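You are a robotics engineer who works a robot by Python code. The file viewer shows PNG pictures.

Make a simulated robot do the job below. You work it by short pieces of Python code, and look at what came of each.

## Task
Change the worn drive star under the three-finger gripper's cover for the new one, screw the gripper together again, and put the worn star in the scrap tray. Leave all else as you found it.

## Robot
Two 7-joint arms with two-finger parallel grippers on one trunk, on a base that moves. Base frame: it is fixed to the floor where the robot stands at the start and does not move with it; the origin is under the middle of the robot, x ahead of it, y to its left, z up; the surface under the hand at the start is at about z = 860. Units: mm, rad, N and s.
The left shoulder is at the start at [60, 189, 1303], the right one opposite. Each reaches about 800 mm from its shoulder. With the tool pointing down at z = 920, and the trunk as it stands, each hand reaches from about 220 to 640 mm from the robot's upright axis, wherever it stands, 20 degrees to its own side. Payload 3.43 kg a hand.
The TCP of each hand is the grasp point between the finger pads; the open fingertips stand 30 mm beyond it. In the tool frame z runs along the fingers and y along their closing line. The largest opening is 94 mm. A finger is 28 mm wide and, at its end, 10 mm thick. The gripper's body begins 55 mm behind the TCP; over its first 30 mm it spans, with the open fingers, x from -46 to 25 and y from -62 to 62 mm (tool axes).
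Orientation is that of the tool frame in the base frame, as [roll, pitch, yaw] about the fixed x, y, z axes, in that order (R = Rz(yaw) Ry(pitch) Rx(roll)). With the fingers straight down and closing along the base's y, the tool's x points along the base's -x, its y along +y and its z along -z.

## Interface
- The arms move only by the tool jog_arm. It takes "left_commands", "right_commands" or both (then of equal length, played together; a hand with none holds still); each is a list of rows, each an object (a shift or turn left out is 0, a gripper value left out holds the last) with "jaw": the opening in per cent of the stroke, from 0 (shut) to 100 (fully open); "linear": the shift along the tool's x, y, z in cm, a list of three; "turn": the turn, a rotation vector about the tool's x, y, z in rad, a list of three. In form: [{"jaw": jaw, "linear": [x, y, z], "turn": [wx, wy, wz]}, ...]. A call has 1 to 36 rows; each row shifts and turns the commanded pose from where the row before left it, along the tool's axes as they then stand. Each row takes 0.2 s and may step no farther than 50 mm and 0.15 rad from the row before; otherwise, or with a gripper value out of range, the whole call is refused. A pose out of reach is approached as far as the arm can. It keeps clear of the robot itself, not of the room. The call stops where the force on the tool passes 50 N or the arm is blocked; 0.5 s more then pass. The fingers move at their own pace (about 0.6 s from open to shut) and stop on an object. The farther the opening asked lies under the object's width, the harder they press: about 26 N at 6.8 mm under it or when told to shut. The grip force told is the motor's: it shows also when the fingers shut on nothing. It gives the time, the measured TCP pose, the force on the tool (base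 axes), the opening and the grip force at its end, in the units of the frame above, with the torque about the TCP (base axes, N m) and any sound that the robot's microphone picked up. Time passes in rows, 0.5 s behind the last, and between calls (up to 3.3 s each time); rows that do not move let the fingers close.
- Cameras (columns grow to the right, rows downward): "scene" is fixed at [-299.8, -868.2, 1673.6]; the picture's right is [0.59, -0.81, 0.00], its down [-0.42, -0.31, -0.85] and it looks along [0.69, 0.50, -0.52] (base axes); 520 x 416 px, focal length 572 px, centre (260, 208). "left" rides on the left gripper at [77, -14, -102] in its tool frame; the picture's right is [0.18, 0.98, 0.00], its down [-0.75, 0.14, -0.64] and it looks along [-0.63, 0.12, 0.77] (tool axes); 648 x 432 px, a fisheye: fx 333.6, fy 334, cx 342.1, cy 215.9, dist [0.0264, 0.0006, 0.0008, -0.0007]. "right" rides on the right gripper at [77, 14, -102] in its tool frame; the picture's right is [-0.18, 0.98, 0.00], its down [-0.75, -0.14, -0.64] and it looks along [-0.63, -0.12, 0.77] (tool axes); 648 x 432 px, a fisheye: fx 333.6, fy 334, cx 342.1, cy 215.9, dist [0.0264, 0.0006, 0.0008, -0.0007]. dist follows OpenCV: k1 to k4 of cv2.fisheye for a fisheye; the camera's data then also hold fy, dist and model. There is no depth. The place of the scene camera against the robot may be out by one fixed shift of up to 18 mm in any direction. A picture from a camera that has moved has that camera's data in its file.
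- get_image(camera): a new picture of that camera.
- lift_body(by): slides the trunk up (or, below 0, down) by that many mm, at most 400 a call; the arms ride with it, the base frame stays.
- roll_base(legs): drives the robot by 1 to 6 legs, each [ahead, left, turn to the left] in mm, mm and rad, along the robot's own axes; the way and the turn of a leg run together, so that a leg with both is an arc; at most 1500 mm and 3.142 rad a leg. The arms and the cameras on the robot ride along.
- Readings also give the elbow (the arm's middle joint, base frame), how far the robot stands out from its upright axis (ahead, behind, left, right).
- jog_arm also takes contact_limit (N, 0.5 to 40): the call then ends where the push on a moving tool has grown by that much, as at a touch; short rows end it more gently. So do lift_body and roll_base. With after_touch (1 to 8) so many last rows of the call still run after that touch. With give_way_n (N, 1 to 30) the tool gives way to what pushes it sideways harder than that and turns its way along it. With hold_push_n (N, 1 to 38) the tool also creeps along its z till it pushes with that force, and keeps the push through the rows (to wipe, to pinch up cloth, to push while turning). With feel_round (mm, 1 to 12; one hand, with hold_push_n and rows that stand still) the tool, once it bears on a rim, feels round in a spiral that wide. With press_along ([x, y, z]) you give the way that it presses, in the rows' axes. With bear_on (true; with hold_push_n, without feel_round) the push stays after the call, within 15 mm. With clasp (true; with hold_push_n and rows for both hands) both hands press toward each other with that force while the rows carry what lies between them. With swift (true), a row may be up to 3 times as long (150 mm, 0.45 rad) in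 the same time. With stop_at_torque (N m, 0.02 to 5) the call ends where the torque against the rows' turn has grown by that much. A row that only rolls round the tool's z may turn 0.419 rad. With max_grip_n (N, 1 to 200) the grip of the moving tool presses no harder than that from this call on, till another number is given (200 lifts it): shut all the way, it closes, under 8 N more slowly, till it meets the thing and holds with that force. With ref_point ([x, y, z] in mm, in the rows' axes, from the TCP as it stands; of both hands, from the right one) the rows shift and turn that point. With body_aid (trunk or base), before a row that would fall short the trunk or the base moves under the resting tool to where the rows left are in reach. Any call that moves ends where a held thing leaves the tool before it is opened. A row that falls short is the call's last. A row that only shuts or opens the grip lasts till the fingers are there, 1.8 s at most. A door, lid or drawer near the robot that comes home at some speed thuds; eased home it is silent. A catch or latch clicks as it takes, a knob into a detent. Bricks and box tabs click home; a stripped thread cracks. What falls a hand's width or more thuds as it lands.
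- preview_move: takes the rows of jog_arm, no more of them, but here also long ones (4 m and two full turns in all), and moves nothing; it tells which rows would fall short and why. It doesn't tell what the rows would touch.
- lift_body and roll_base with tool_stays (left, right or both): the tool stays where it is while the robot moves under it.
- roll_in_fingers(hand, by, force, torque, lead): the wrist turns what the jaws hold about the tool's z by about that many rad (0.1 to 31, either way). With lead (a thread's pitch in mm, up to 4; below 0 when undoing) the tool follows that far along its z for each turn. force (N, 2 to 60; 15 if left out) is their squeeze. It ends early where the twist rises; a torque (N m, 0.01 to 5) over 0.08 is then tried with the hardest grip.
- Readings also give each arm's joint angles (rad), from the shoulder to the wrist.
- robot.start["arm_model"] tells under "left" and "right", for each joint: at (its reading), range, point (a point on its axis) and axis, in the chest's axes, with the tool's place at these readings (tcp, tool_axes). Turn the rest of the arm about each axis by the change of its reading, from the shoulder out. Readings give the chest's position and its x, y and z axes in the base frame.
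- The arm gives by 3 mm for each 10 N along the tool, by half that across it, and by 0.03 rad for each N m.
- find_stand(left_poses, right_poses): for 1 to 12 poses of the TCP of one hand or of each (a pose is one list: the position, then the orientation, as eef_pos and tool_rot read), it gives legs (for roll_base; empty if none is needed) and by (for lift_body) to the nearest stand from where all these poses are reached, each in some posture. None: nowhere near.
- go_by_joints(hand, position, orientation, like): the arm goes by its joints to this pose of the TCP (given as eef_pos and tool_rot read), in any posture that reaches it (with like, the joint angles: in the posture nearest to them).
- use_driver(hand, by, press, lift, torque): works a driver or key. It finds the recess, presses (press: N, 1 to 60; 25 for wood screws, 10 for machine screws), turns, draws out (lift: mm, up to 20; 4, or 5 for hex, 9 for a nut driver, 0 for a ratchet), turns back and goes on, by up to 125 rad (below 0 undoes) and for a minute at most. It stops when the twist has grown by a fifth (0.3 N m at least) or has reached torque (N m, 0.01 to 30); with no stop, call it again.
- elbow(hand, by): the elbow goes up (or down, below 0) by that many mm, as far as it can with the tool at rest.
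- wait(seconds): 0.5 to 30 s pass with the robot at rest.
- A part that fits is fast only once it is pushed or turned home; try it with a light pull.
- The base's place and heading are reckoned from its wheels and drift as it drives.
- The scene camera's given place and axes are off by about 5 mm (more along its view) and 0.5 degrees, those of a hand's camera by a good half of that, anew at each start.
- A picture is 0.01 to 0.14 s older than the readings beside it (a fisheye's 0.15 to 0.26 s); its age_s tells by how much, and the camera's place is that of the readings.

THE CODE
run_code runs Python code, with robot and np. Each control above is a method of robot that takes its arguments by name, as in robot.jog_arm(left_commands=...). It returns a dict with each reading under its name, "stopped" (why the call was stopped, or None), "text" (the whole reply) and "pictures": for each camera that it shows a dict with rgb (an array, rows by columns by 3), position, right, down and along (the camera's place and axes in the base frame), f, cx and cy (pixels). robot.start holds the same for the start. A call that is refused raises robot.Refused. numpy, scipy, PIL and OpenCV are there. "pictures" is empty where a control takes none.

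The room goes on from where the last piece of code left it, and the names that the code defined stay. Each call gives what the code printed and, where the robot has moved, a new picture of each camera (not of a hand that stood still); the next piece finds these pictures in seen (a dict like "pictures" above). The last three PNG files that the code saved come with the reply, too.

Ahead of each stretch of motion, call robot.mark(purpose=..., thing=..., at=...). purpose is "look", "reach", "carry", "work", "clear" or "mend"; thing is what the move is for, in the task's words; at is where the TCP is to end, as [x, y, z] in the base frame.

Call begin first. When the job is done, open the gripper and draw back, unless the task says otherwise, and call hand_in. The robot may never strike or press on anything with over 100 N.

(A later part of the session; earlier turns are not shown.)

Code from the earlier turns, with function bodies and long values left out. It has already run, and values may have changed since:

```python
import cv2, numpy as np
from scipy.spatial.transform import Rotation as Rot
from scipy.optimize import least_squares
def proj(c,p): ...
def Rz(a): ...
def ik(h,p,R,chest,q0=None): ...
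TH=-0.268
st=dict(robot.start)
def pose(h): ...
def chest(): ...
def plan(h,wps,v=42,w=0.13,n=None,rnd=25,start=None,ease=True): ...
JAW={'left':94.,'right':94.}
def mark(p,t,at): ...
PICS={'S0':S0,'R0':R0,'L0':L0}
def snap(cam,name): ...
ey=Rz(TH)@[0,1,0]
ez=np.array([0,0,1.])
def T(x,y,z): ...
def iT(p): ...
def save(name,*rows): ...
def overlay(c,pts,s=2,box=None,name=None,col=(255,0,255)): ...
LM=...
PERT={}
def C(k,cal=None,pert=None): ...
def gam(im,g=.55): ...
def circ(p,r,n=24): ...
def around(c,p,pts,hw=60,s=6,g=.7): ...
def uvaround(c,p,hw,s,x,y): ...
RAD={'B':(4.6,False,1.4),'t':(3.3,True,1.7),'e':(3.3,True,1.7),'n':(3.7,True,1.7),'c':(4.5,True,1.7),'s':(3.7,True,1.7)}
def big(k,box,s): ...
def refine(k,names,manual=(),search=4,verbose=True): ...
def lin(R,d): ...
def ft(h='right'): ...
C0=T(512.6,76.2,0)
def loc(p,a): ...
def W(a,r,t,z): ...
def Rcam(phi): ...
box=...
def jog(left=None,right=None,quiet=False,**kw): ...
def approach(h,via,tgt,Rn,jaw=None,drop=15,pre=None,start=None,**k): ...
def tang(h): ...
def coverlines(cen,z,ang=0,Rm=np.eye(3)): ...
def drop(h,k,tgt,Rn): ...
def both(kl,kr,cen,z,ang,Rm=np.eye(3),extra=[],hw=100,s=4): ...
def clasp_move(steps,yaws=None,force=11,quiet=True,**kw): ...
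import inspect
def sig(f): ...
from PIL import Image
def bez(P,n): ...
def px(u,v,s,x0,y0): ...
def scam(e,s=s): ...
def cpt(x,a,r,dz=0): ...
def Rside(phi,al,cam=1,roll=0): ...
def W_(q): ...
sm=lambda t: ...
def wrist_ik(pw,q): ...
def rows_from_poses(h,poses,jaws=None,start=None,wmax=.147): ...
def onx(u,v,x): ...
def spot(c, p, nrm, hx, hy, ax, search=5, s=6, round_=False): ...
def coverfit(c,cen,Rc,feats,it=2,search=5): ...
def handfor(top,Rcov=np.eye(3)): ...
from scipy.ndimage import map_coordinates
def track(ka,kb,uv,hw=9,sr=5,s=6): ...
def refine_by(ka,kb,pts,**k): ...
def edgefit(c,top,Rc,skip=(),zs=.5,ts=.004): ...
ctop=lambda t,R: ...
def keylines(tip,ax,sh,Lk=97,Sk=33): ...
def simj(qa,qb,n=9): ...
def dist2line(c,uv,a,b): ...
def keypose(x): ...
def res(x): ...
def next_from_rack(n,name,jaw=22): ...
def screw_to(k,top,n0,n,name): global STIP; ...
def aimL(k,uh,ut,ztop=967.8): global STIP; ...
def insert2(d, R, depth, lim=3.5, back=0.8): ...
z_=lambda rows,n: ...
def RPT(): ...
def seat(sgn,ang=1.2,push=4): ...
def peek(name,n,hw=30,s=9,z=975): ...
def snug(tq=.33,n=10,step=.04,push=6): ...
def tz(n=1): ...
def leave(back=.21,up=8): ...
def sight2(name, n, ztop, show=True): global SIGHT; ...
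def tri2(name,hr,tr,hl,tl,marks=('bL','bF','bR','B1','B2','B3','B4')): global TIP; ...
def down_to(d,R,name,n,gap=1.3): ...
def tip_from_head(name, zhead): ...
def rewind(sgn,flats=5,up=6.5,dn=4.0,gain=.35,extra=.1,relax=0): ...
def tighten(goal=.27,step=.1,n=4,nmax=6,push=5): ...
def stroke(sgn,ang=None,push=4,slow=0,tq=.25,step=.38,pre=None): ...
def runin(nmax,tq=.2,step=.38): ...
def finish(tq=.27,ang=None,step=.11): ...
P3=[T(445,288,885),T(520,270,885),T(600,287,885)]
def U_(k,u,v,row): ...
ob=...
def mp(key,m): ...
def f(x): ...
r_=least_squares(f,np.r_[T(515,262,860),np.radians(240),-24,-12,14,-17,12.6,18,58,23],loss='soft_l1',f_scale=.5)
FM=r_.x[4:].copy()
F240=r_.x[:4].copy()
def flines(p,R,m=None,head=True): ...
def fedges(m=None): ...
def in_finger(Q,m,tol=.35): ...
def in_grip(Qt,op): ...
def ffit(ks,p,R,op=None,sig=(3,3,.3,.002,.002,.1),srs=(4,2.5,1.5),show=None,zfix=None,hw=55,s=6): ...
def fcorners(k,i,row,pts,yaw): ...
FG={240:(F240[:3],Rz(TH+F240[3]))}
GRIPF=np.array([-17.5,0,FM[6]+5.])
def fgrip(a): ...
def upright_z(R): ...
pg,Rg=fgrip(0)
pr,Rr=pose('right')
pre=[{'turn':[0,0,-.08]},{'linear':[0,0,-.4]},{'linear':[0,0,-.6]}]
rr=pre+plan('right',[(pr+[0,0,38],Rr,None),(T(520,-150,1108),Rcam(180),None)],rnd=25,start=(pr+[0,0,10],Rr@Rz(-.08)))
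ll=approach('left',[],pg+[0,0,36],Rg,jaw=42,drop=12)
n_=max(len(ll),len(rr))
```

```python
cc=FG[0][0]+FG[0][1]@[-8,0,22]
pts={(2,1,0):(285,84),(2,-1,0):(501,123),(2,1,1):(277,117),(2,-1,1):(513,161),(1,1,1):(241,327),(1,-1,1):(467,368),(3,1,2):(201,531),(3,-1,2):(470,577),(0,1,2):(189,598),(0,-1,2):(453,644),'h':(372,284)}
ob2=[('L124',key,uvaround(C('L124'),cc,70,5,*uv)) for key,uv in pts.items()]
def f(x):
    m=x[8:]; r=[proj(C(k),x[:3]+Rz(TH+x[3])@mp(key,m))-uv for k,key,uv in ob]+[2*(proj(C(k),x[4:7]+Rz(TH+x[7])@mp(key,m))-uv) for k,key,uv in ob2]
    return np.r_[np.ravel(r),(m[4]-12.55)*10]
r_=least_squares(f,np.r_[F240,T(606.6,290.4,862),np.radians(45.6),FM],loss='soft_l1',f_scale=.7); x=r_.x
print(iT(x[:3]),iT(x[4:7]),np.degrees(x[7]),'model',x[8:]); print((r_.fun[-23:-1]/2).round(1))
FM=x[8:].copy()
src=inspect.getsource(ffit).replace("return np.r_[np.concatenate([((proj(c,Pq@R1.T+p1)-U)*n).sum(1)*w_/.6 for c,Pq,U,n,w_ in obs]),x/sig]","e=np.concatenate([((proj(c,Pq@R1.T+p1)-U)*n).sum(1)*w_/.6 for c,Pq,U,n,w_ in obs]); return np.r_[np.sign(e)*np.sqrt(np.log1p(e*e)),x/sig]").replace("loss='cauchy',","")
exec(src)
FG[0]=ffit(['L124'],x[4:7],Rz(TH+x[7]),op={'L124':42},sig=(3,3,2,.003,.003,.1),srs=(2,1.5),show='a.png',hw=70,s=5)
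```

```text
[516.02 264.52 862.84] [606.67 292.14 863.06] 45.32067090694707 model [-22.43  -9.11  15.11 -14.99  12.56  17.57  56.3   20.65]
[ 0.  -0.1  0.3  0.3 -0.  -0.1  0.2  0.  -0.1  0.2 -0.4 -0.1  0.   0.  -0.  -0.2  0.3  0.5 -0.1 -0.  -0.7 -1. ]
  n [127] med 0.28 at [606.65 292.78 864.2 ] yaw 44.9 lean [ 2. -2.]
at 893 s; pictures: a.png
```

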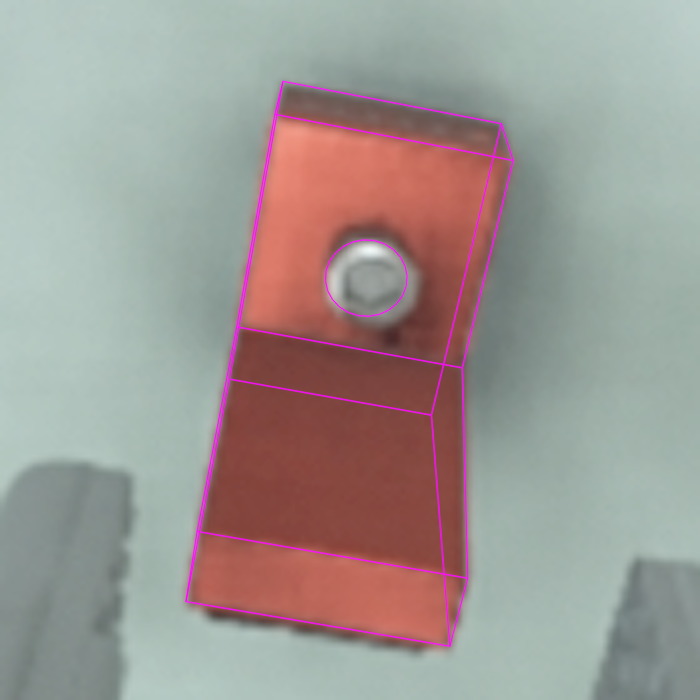

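```python
FM[7]=22.7
cand=[]
for k in list(PICS)[:75]:
    if k[0] in 'LR':
        try: c=C(k)
        except Exception as e: continue
        u,v=proj(c,C0+[0,0,1000]); d=np.linalg.norm(c['position']-C0-[0,0,1000])
        if 15<u<630 and 5<v<260 and d<330: cand.append(k)
print(cand)
ims=[]
for k in cand[:35]:
    L_=sum([flines(W(a,44.15-1.2,0,970.4),Rz(TH+np.radians(a)),head=False) for a in(0,120,240)],[])
    im=around(C(k),C0+[0,0,995],L_,100,1).copy(); cv2.putText(im,k+('*' if k in PERT else ''),(3,16),0,.55,(0,255,0),2); ims.append(im)
while len(ims)%7: ims.append(np.zeros_like(ims[0]))
save('a.png',*[ims[i:i+7] for i in range(0,len(ims),7)])
```

```text
['L0', 'R9', 'L9', 'R10', 'L10', 'R11', 'L11', 'R12', 'L12', 'R13', 'L13', 'R14', 'L14', 'R15', 'L15', 'R16', 'L16', 'R16b', 'R17', 'L17', 'R18', 'L18', 'R19', 'L19', 'R20', 'L20', 'L21_0', 'L21_1', 'L21_2', 'L22_0', 'L22_1', 'L22_2', 'R23', 'R24', 'L24', 'R25', 'L25', 'R26', 'R27', 'L27', 'R28', 'L28', 'R29', 'L29', 'R30', 'R31', 'L31', 'R32', 'L33_s', 'L33_0', 'L33_1', 'L33_2', 'L33_3', 'L33_4', 'L33_5', 'R34', 'R35', 'L35']
at 893 s; pictures: a.png
```

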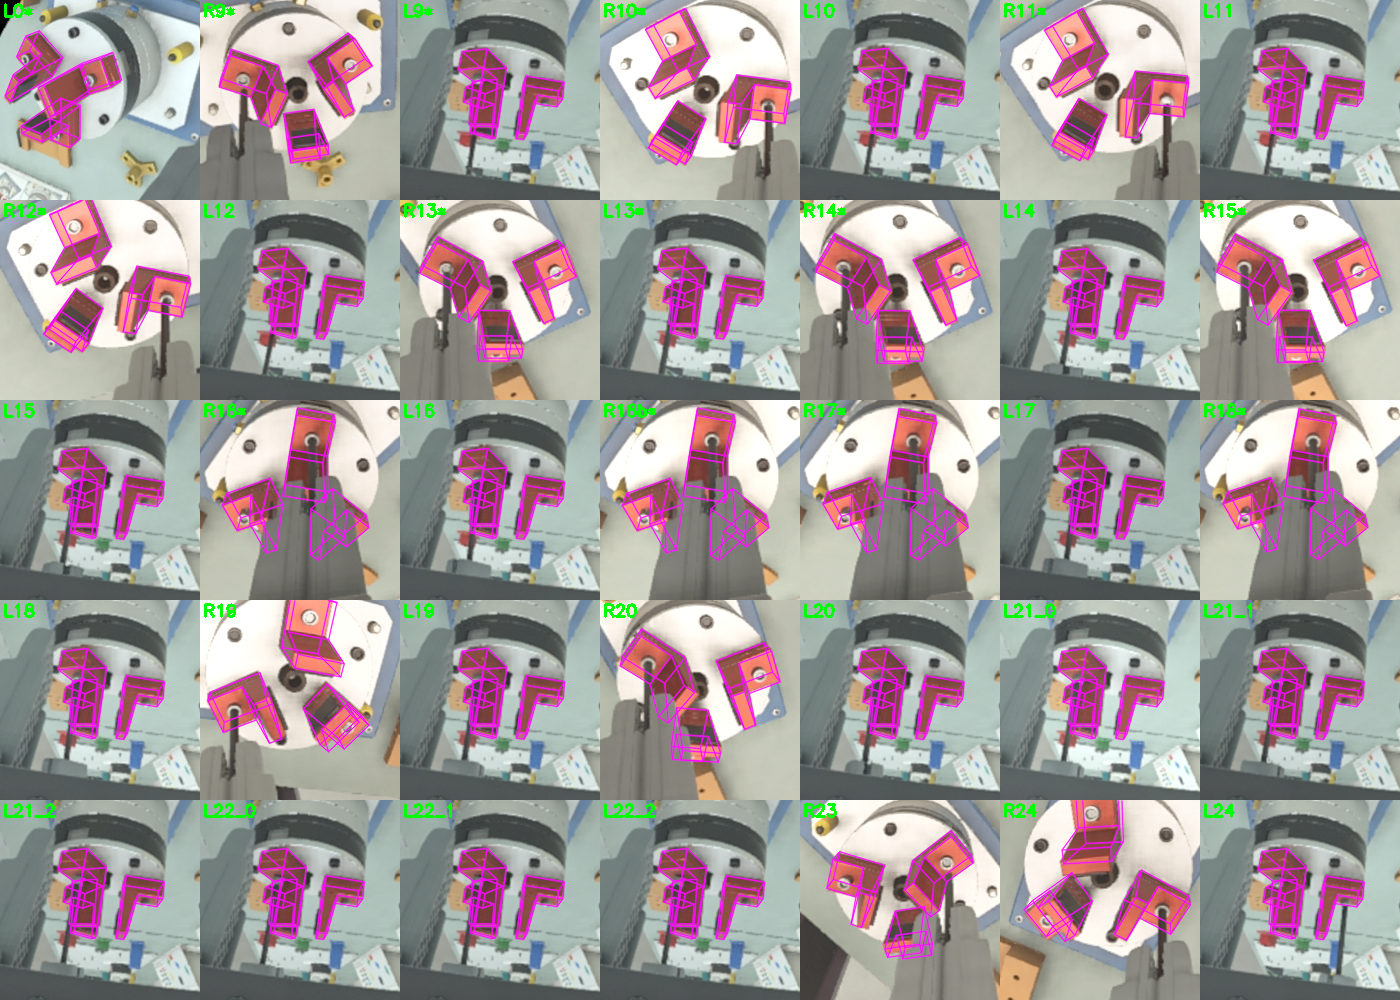

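```python
ks=['L0','R9','R10','R12','R13','L9']
op={k:4.3 for k in ks if k[0]=='R'}
MO={}
for a in(0,120,240):
    MO[a]=ffit(ks,W(a,44.15-1.2,0,970.4),Rz(TH+np.radians(a)),op=op,sig=(2,2,2,.002,.002,.01),srs=(2.5,1.5),show='a.png' if a==120 else None,hw=45,s=3)
    print(a,loc(MO[a][0],a))
```

```text
n [90, 110, 126, 114, 131, 111] med 0.57 at [555.52  75.98 970.86] yaw -0.3 lean [-1.  1.]
0 [ 42.92  -0.22 970.86]
  n [116, 106, 114, 114, 113, 99] med 0.59 at [491.42 113.53 970.79] yaw 119.8 lean [-0. -1.]
120 [ 42.92  -0.33 970.79]
  n [101, 120, 78, 79, 66, 69] med 0.61 at [491.37  39.21 971.17] yaw -120.9 lean [1. 3.]
240 [ 42.65   0.1  971.17]
at 893 s; pictures: a.png
```

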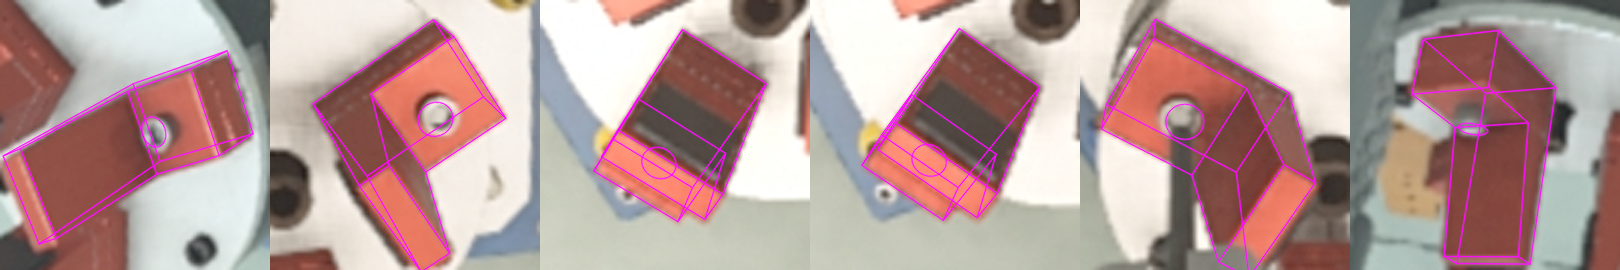

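```python
FM[:4]-=1.3
for a in FG: FG[a]=(FG[a][0]+FG[a][1]@[1.3,0,0],FG[a][1])
FG[240]=(FG[240][0]+FG[240][1]@[-2.7,0,0],FG[240][1]); FG[120]=(FG[120][0]+FG[120][1]@[-2.7,0,0],FG[120][1])
GRIPF=np.array([-18,0,FM[6]+5.])
def grabfinger(a,k):
    p,R=FG[a]; Ru=upright_z(R); yaw=np.degrees(np.arctan2(*iT(R[:,0])[1::-1])); pg=np.r_[p[:2],(p[2]+862)/2]+Ru@GRIPF; Rg=Rcam(yaw)
    pl,Rl=C(k)['tool']; d=pg-pl; print('d',iT(d)); rv=Rot.from_matrix(Rl.T@Rg).as_rotvec()
    r0=lin(Rl,[d[0],d[1],d[2]*.2]); r0['turn']=[float(x) for x in rv]
    rows=[r0,lin(Rg,[0,0,d[2]*.36]),dict(lin(Rg,[0,0,d[2]*.28]),jaw=36/.94),dict(lin(Rg,[0,0,d[2]*.16]),jaw=32/.94),{},{'jaw':0},{}]
    o=jog(left=rows,quiet=True); ft('left')
    return 24<st['left_opening']<26.5
ok=grabfinger(0,'L124')
snap('left','L125'); save('a.png',big('L125',(270,40,420,210),5))
```

```text
d [ -0.67   4.89 -33.72]
   e l [ 0.42 -3.66 -1.05] [-10.   6.  -4.]
   F tool [-1.    0.14 -2.5 ] T tool [-0.02 -0.03 -0.01] q7 -2.608 z 924.5 open 25.4
at 896 s; pictures: scene, left, a.png
```

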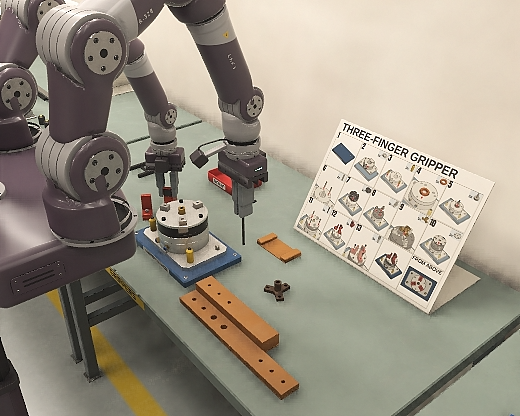

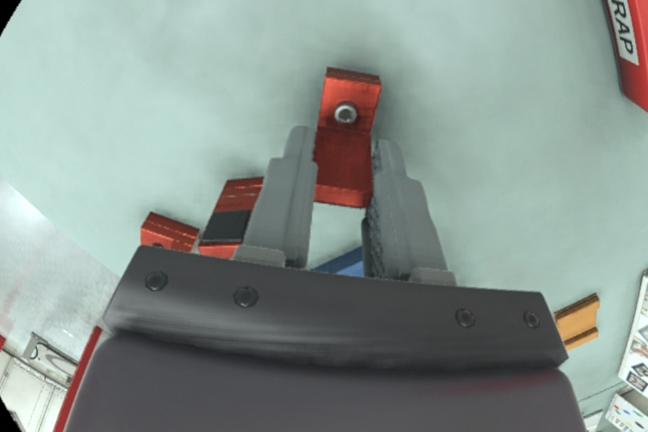

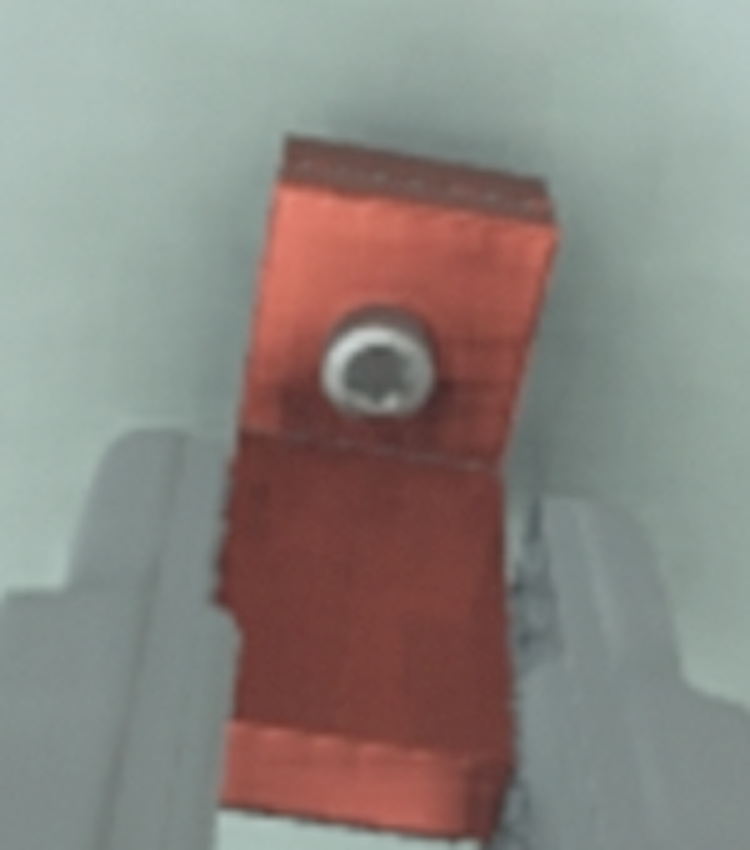

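```python
def inhand(a,k):
    pt,Rt=C(k)['tool']; p,R=FG[a]
    R0=np.c_[Rt[:,0],-Rt[:,1],-Rt[:,2]]; R0=Rot.align_vectors([ez],[R0[:,2]])[0].as_matrix()@R0
    p0=pt-R0@GRIPF; p0=p0+Rt[:,0]*((p-p0)@Rt[:,0]); p0[2]=862.3
    p1,R1=ffit([k],p0,R0,op={k:25.2},sig=(3,3,.7,.004,.004,.02),srs=(4,2,1.5),show='a.png',hw=75,s=5)
    FH=(Rt.T@(p1-pt),Rt.T@R1); print('in hand',FH[0],(Rot.from_matrix(FH[1]@np.diag([1,-1,-1])).as_rotvec()*1000).round()); return FH
FH=inhand(0,'L125')
def hand_for_finger(a,z,r=44.15):
    Rf=Rz(TH+np.radians(a)); Rt=Rcam(a); pt=W(a,r,0,z)-Rt@FH[0]; return pt,Rt
pt,Rt=hand_for_finger(0,1002); pl,Rl=pose('left')
ll=approach('left',[(np.r_[pl[:2],1075],Rl)],pt,Rt,rnd=50,drop=12,pre=[lin(Rl,[0,0,8])],start=(pl+[0,0,8],Rl))
print(len(ll),robot.preview_move(left_commands=z_(ll,len(ll)))['text'],ik('left',pt,Rt,chest(),st['left_joint angles']))
```

```text
n [79] med 0.33 at [605.67 294.26 862.91] yaw 44.9 lean [-0. -0.]
in hand [18.62 -0.46 61.64] [ 1.  2. -2.]
17 every row is in reach (array([-0.32,  0.14,  1.09,  1.4 , -0.  ,  0.51, -2.81]), np.float64(0.00047953824964603475))
at 896 s; pictures: scene, a.png
```

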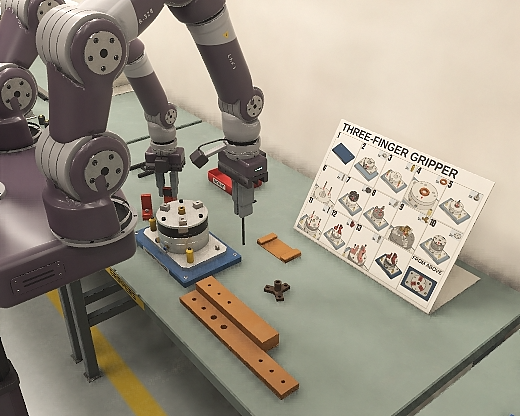

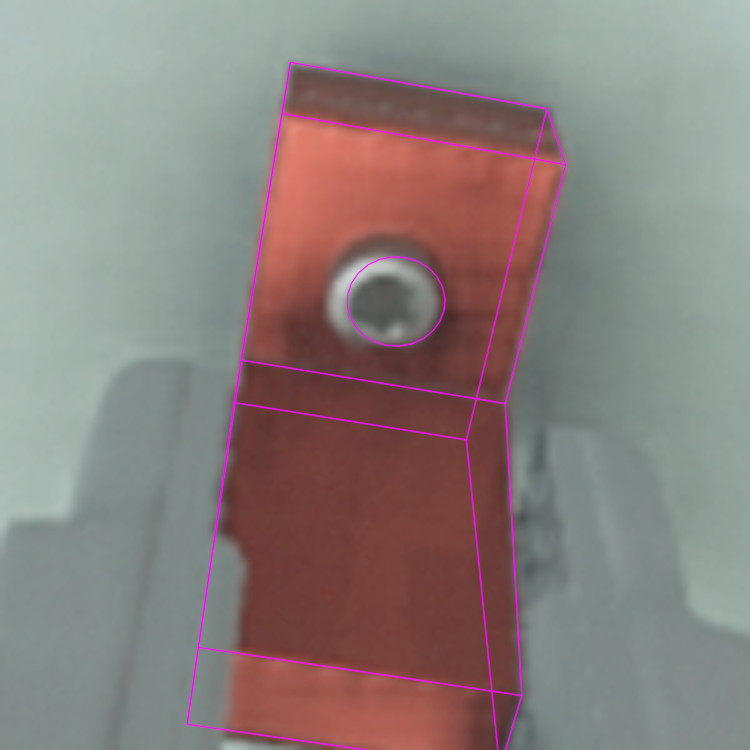

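```python
mark('carry','finger',pt-[0,0,31])
o=jog(left=ll)
LM['hR']=T(537.3,33.9,973.5); LM['hL']=T(537.2,118.5,973.5); LM['hN']=T(463.9,76.4,973.5); print(RAD)
snap('left','L126'); snap('right','R126')
refine('L126',['B3','B4','bL','bR','B1','B2'],search=5)
def showplace(k,a,hw=75,s=5):
    c=C(k); pt,Rt=c['tool']; pf=pt+Rt@FH[0]; Rf=Rt@FH[1]
    print('finger vs boss r,t,z',(loc(pf,a)-[44.15,0,980]).round(2),'yaw',round(np.degrees(np.arctan2(*iT(Rf[:,0])[1::-1]))-a,2),'lean',(iT(Rf[:,2])[:2]*1000).round())
    L_=flines(pf,Rf,head=False)+[box(a,35.65,52.65,8,980),box(a,35.65,52.65,8,967.8),circ(C0+[0,0,967.8],59.6,120)]+[circ(LM[n],4.4) for n in('hR','hL','hN')]+[LM[n] for n in('bL','bR','bF','B1','B2','B3','B4')]
    save('a.png',gam(overlay(c,L_,4,(195,0,495,230)),.7)); return pf,Rf
pf,Rf=showplace('L126',0)
```

```text
t 899.2 stopped: None
  left [540.1, -70.4, 1061.4] [-3.14, -0.001, -0.264] F [0.3, -0.3, -1.1] T [0.03, 0.0, 0.01] open 25.4 25.8 q [-0.321, 0.133, 1.1, 1.391, -0.003, 0.518, -2.805]
  > left joints allow a turn about the tool's z of: [0.175, -5.76]
   e l [ 1.8  -2.74 -0.98] [-8.  5.  0.]
{'B': (4.6, False, 1.4), 't': (3.3, True, 1.7), 'e': (3.3, True, 1.7), 'n': (3.7, True, 1.7), 'c': (4.5, True, 1.7), 's': (3.7, True, 1.7), 'b': (3.0, True, 1.7), 'g': (3.3, True, 1.5)}
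L126 B3 [1.08 1.  ] 38 True; L126 bL [2.37 0.07] 39 True; L126 bR [ 0.65 -4.  ] 0 False; L126 B1 [ 1.59 -0.91] 32 True; L126 B2 [2.31 1.31] 27 True; 
L126 pert [-0.83 -0.03  1.89] [ 0.2   0.26 -0.37] res [[-0.1, -0.1], [0.2, 0.4], [-0.4, -0.4], [0.2, 0.3]]
finger vs boss r,t,z [ 0.76 -0.74 21.94] yaw 0.31 lean [-2. -2.]
at 899 s; pictures: scene, left, a.png
```

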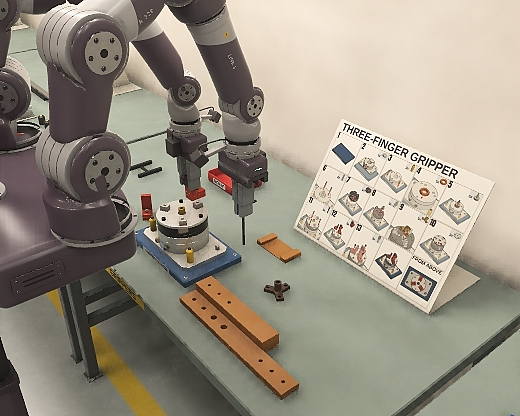

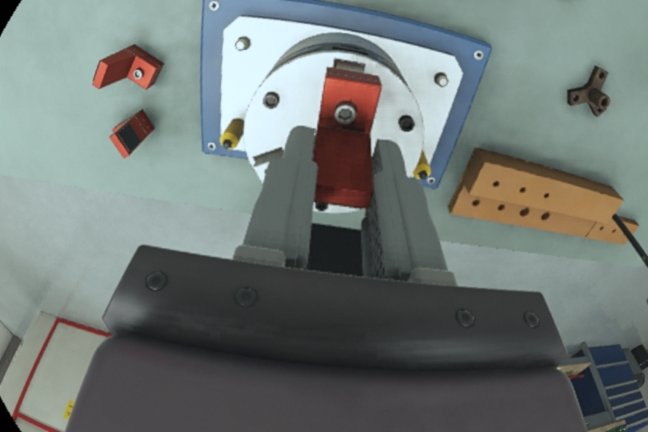

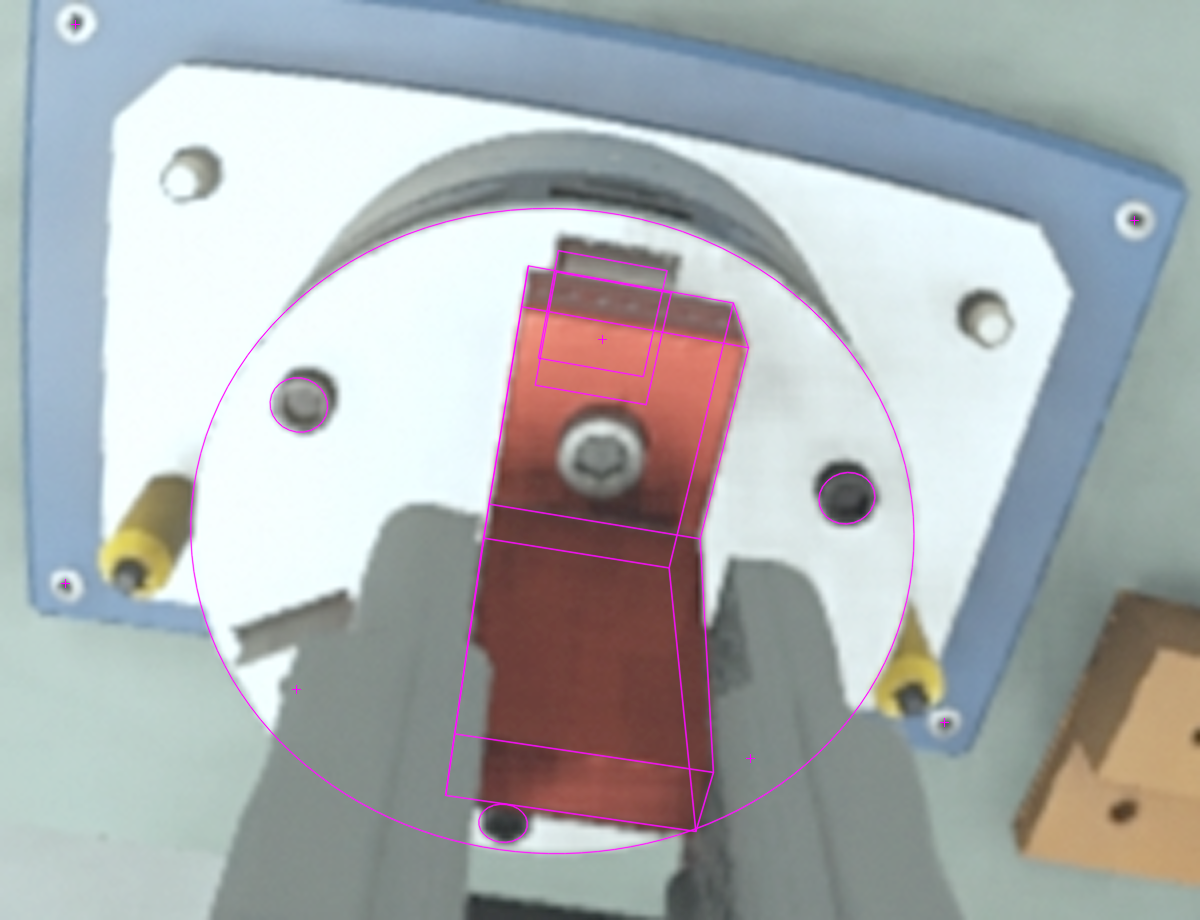

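```python
RAD['h']=(4.6,True,1.5)
for n in('hR','hL','hN'): LM[n][2]=971.
def lower_to(k,a,gap,name,marks):
    pt,Rt=C(k)['tool']; pf=pt+Rt@FH[0]; d=W(a,44.15,0,980+gap)-pf; h=-d[2]
    o=jog(left=[lin(Rt,[d[0],d[1],-h*.25]),lin(Rt,[0,0,-h*.45]),lin(Rt,[0,0,-h*.3]),{}],quiet=True)
    snap('left',name); refine(name,marks,search=4); return showplace(name,a)
pf,Rf=lower_to('L126',0,3,'L127',['B1','B2','B3','B4','hR','hL'])
```

```text
e l [ 1.79 -1.96  0.26] [-7.  3.  1.]
L127 B1 [1.59 0.35] 32 True; L127 B2 [2.55 3.06] 26 False; L127 B3 [0.97 2.73] 39 True; L127 hR [0.28 1.53] 98 True; L127 hL [1.39 0.52] 106 True; 
L127 pert [-0.46 -0.85  2.02] [-0.86  0.71  0.07] res [[-0.0, 0.0], [0.5, 0.7], [0.2, -1.4], [-0.3, 0.4]]
finger vs boss r,t,z [ 0.   -0.2   3.95] yaw 0.41 lean [-5. -3.]
at 900 s; pictures: scene, left, a.png
```

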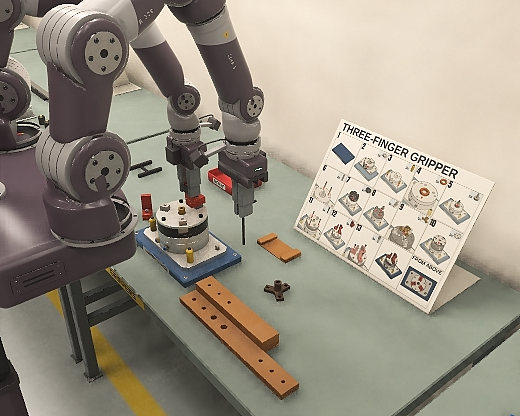

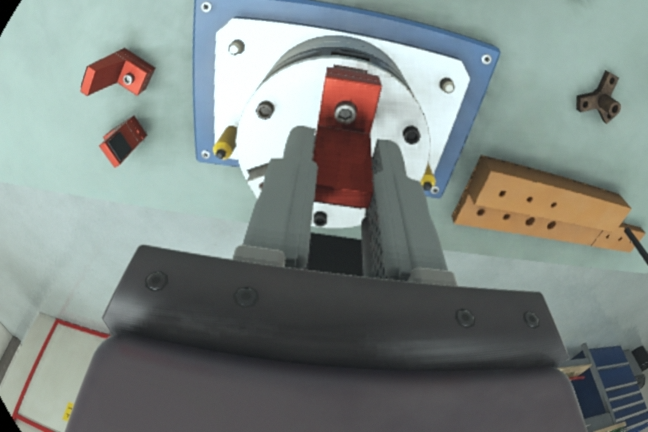

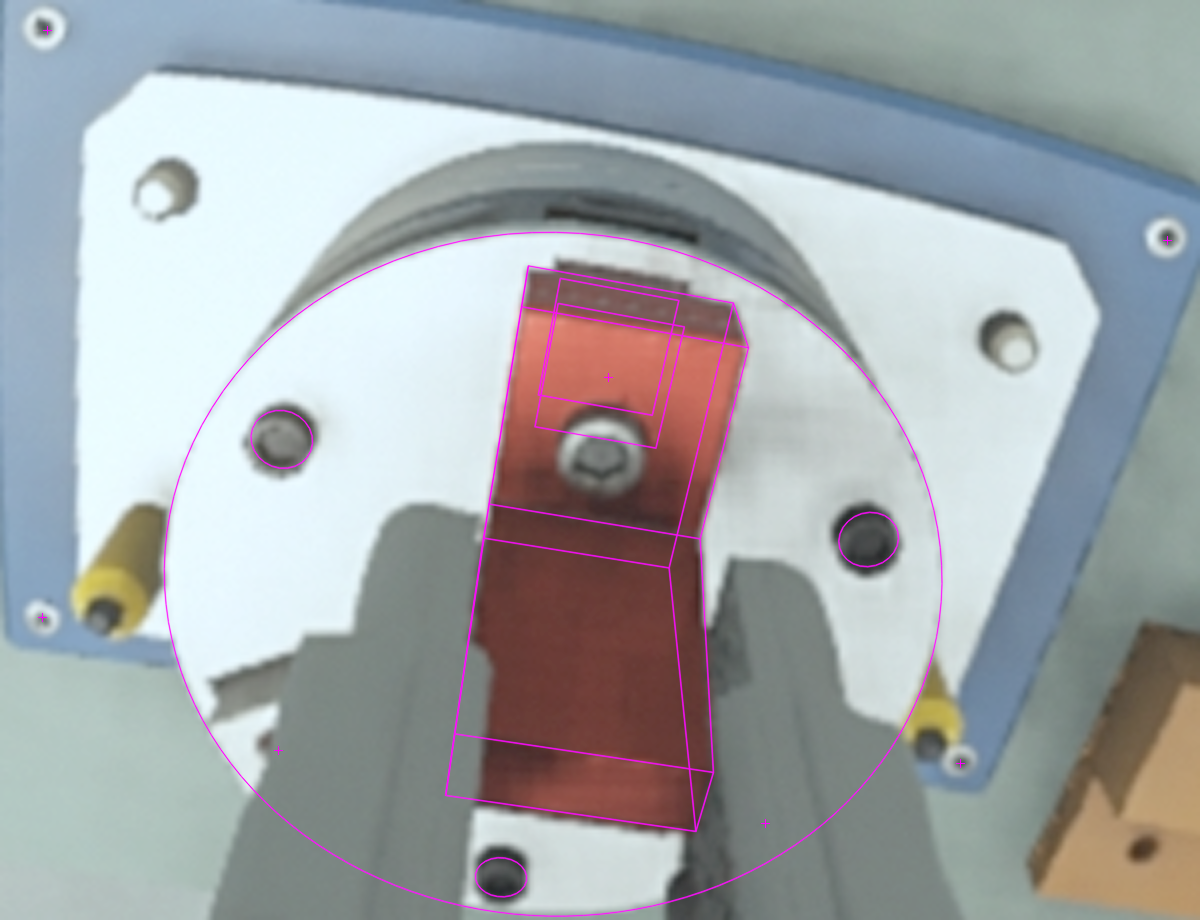

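```python
def seatfinger(k,a,name,marks,lim=5):
    pt,Rt=C(k)['tool']; pf=pt+Rt@FH[0]; d=W(a,44.15,0,970.9)-pf; h=-d[2]+2.5; z0=pose('left')[0][2]
    rows=[lin(Rt,[d[0],d[1],-1.5])]+[lin(Rt,[0,0,-(h-1.5)/6])]*6
    o=jog(left=rows,contact_limit=lim,quiet=True); print(o['stopped'] and o['stopped'][:30],'went',round(z0-pose('left')[0][2],1),'of',round(-d[2],1),[l_ for l_ in o['text'].split('\n') if 'heard' in l_]); ft('left')
    snap('left',name); refine(name,marks,search=4,verbose=False); return showplace(name,a)
pf,Rf=seatfinger('L127',0,'L128',['B1','B2','B3','B4','hR','hL'])
```

```text
stopped in row 6 (left hand):  went 9.3 of 13.0 []
   F tool [ 1.21 -1.26 -0.19] T tool [0.05 0.09 0.01] q7 -2.798 z 1034.4 open 25.4
finger vs boss r,t,z [ 0.5   0.   -6.96] yaw 0.39 lean [-4. -4.]
at 902 s; pictures: scene, left, a.png
```

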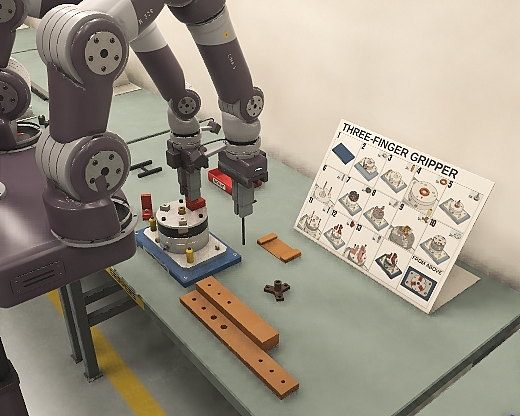

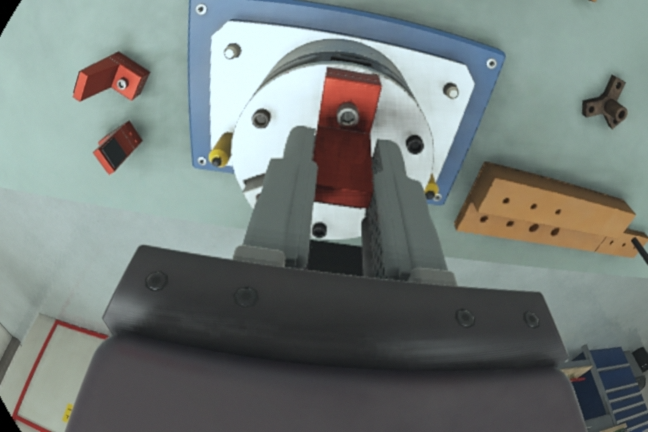

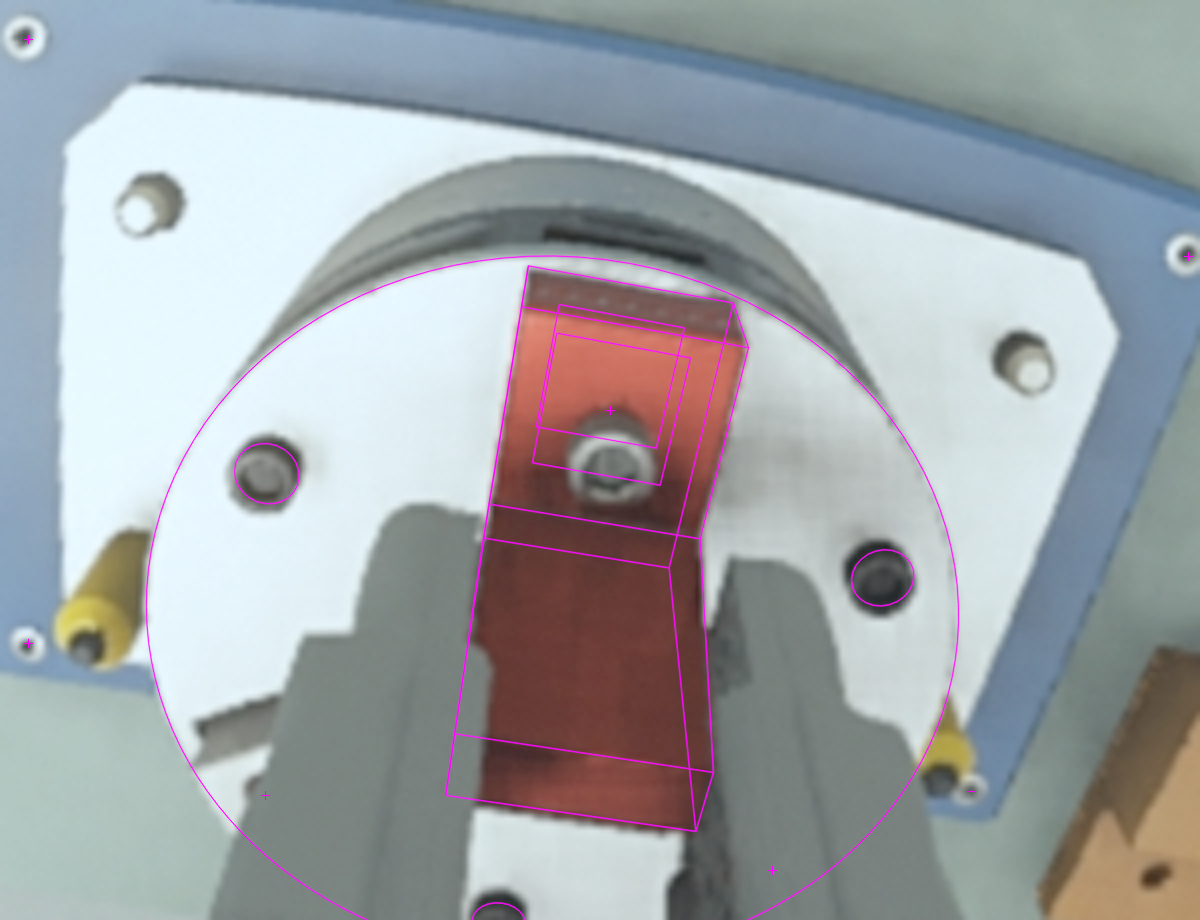

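```python
mark('work','finger',pose('left')[0]-[0,0,2])
def presshome(a,name,marks,f=10):
    z0=pose('left')[0][2]
    o=jog(left=[{}]*5,hold_push_n=f,quiet=True); print('sank',round(z0-pose('left')[0][2],1),[l_ for l_ in o['text'].split('\n') if 'heard' in l_]); ft('left')
    snap('left',name); refine(name,marks,search=4,verbose=False); return showplace(name,a)
pf,Rf=presshome(0,'L129',['B1','B2','B3','B4','hR','hL','hN'])
snap('right','R129'); refine('R129',['B3','bR','hR','nutR'],search=5,verbose=False)
save('b.png',around(C('R129'),W(0,40,0,985),flines(W(0,44.15,0,970.9),Rz(TH),head=False),40,9))
```

```text
sank 0.1 []
   F tool [-2.36 -0.42 -9.21] T tool [ 0.06  0.04 -0.04] q7 -2.801 z 1034.3 open 25.4
finger vs boss r,t,z [ 0.51  0.09 -6.52] yaw 0.37 lean [-5. -3.]
at 903 s; pictures: scene, a.png, b.png
```

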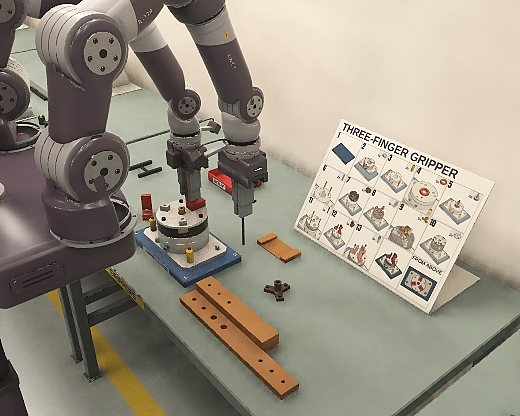

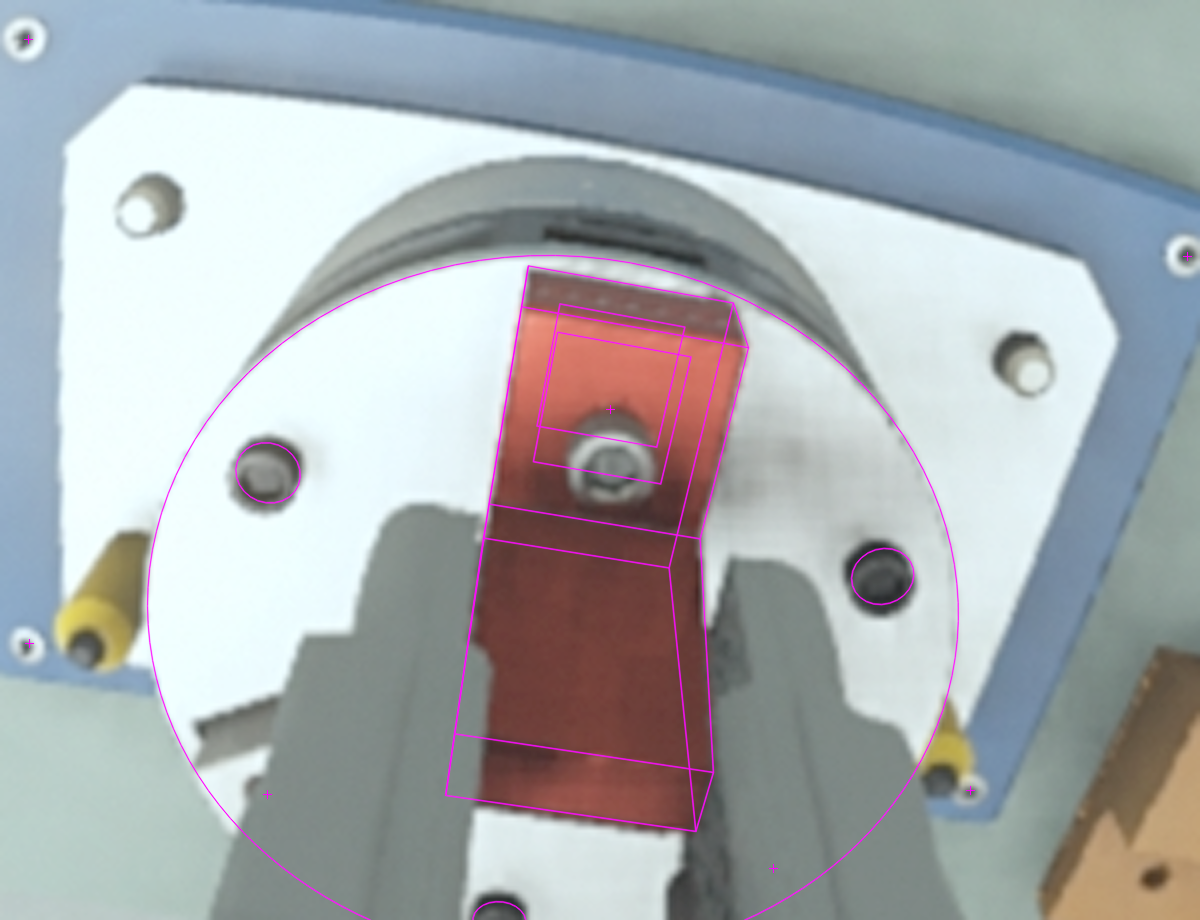

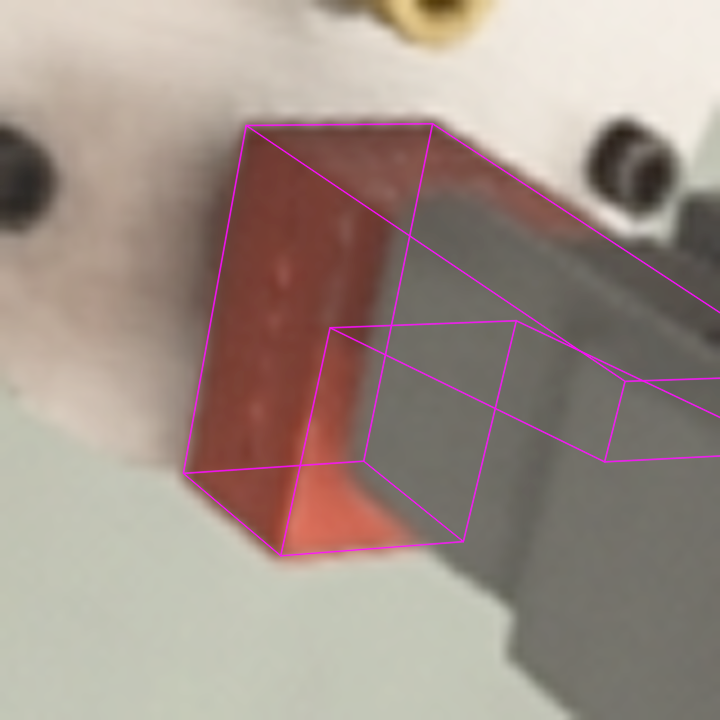

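```python
def to_next_finger(a,name,via=None):
    pl,Rl=pose('left'); mark('clear','finger',pl+[0,0,45]); JAW['left']=40
    pg,Rg=fgrip(a)
    ll=approach('left',[(pl+[0,0,52],Rl)]+(via or [(np.r_[pg[:2],1065]-ey*35,Rg)]),pg+[0,0,36],Rg,jaw=42,drop=12,pre=[{'jaw':40/.94}],rnd=35,w=.145)
    pv=robot.preview_move(left_commands=z_(ll,len(ll)))['text']; print(len(ll),pv)
    if 'every row' not in pv: return
    mark('reach','finger',pg); o=jog(left=ll,quiet=True); snap('left',name)
    FG[a]=ffit([name],np.r_[FG[a][0][:2],863],upright_z(FG[a][1]),op={name:42},sig=(4,4,1,.002,.002,.05),srs=(9,5,2.5,1.5),show='a.png',hw=70,s=5)
GRIPF=np.array([-18,0,FM[6]+5.])
to_next_finger(120,'L130')
```

```text
25 every row is in reach
   e l [-0.76  1.57 -4.6 ] [-1.  6. -1.]
  n [127] med 0.26 at [444.52 292.25 863.16] yaw 120.4 lean [-0.  1.]
at 908 s; pictures: scene, left, a.png
```

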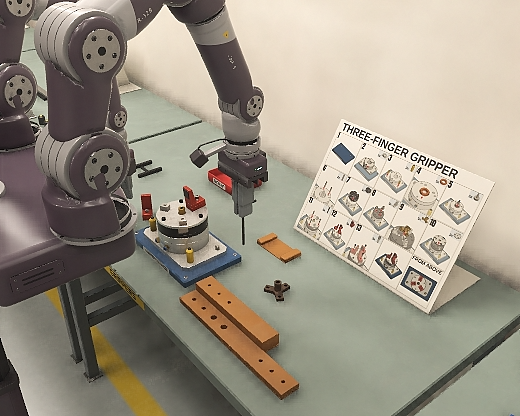

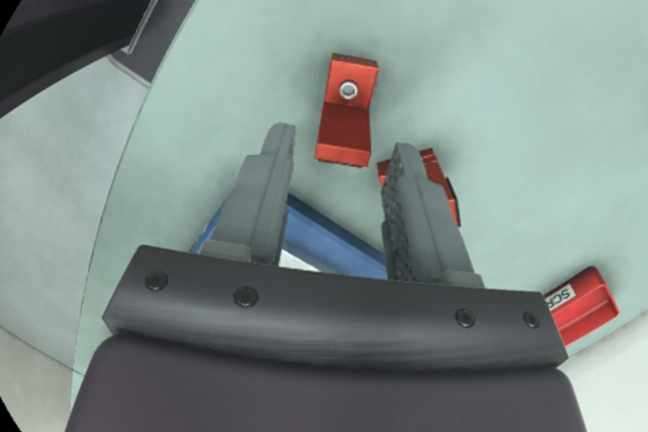

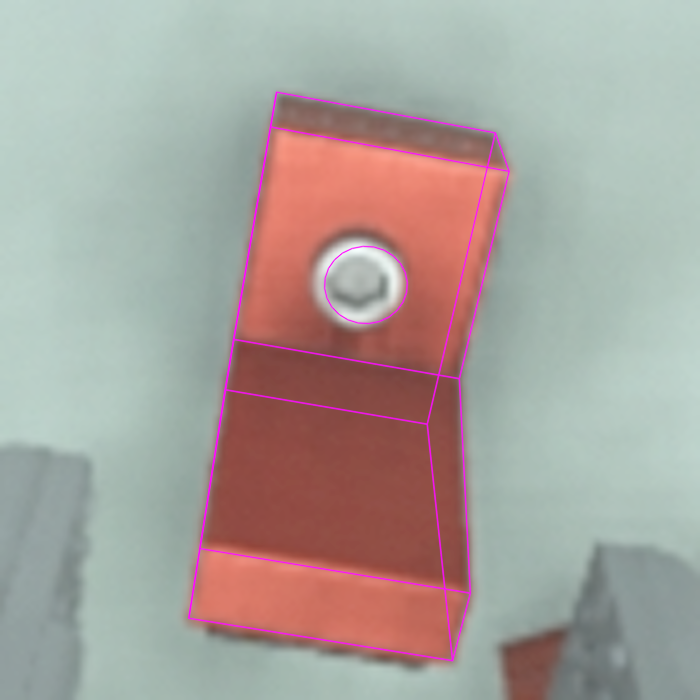

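```python
def fetch_to(a,k,k2,k3,marks):
    global FH
    if not grabfinger(a,k): print('grip?'); return
    snap('left',k2); FH=inhand(a,k2); im=np.array(Image.open('a.png')); Image.fromarray(im).save('b.png')
    pt,Rt=hand_for_finger(a,1002); pl,Rl=pose('left')
    ll=approach('left',[(np.r_[pl[:2],1085],Rl)]+VIA,pt,Rt,rnd=50,drop=12,pre=[lin(Rl,[0,0,8])],start=(pl+[0,0,8],Rl))
    pv=robot.preview_move(left_commands=z_(ll,len(ll)))['text']; print(len(ll),pv)
    if 'every row' not in pv: return
    mark('carry','finger',pt-[0,0,31]); o=jog(left=ll,quiet=True)
    snap('left',k3); refine(k3,marks,search=4); return showplace(k3,a)
VIA=[]
pf,Rf=fetch_to(120,'L130','L131','L132',['B1','B3','B4','hN','hL'])
```

```text
d [ -0.28   1.38 -31.85]
   e l [ 0.25  0.4  -2.86] [ 2.  3. -4.]
   F tool [-0.75  0.12 -0.8 ] T tool [ 0.04 -0.02 -0.01] q7 -1.337 z 924.6 open 25.4
  n [77] med 0.23 at [445.38 292.78 862.04] yaw 120.6 lean [-1.  1.]
in hand [18.89 -0.73 61.73] [ 6. -4. -5.]
15 every row is in reach
   e l [ 1.05  0.36 -2.4 ] [ 1. -2. -1.]
L132 B3 [-1.34  1.71] 43 True; L132 B4 [0.75 0.8 ] 32 True; L132 hN [0.37 0.72] 111 True; L132 hL [-0.05  0.61] 114 True; 
L132 pert [-0.36 -0.34  0.39] [-1.39  0.24  1.1 ] res [[0.4, 0.9], [-0.6, -0.3], [-0.2, -0.2], [0.2, 0.2]]
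finger vs boss r,t,z [-0.43 -0.26 23.  ] yaw 0.54 lean [-0.  9.]
at 914 s; pictures: scene, left, b.png, a.png
```

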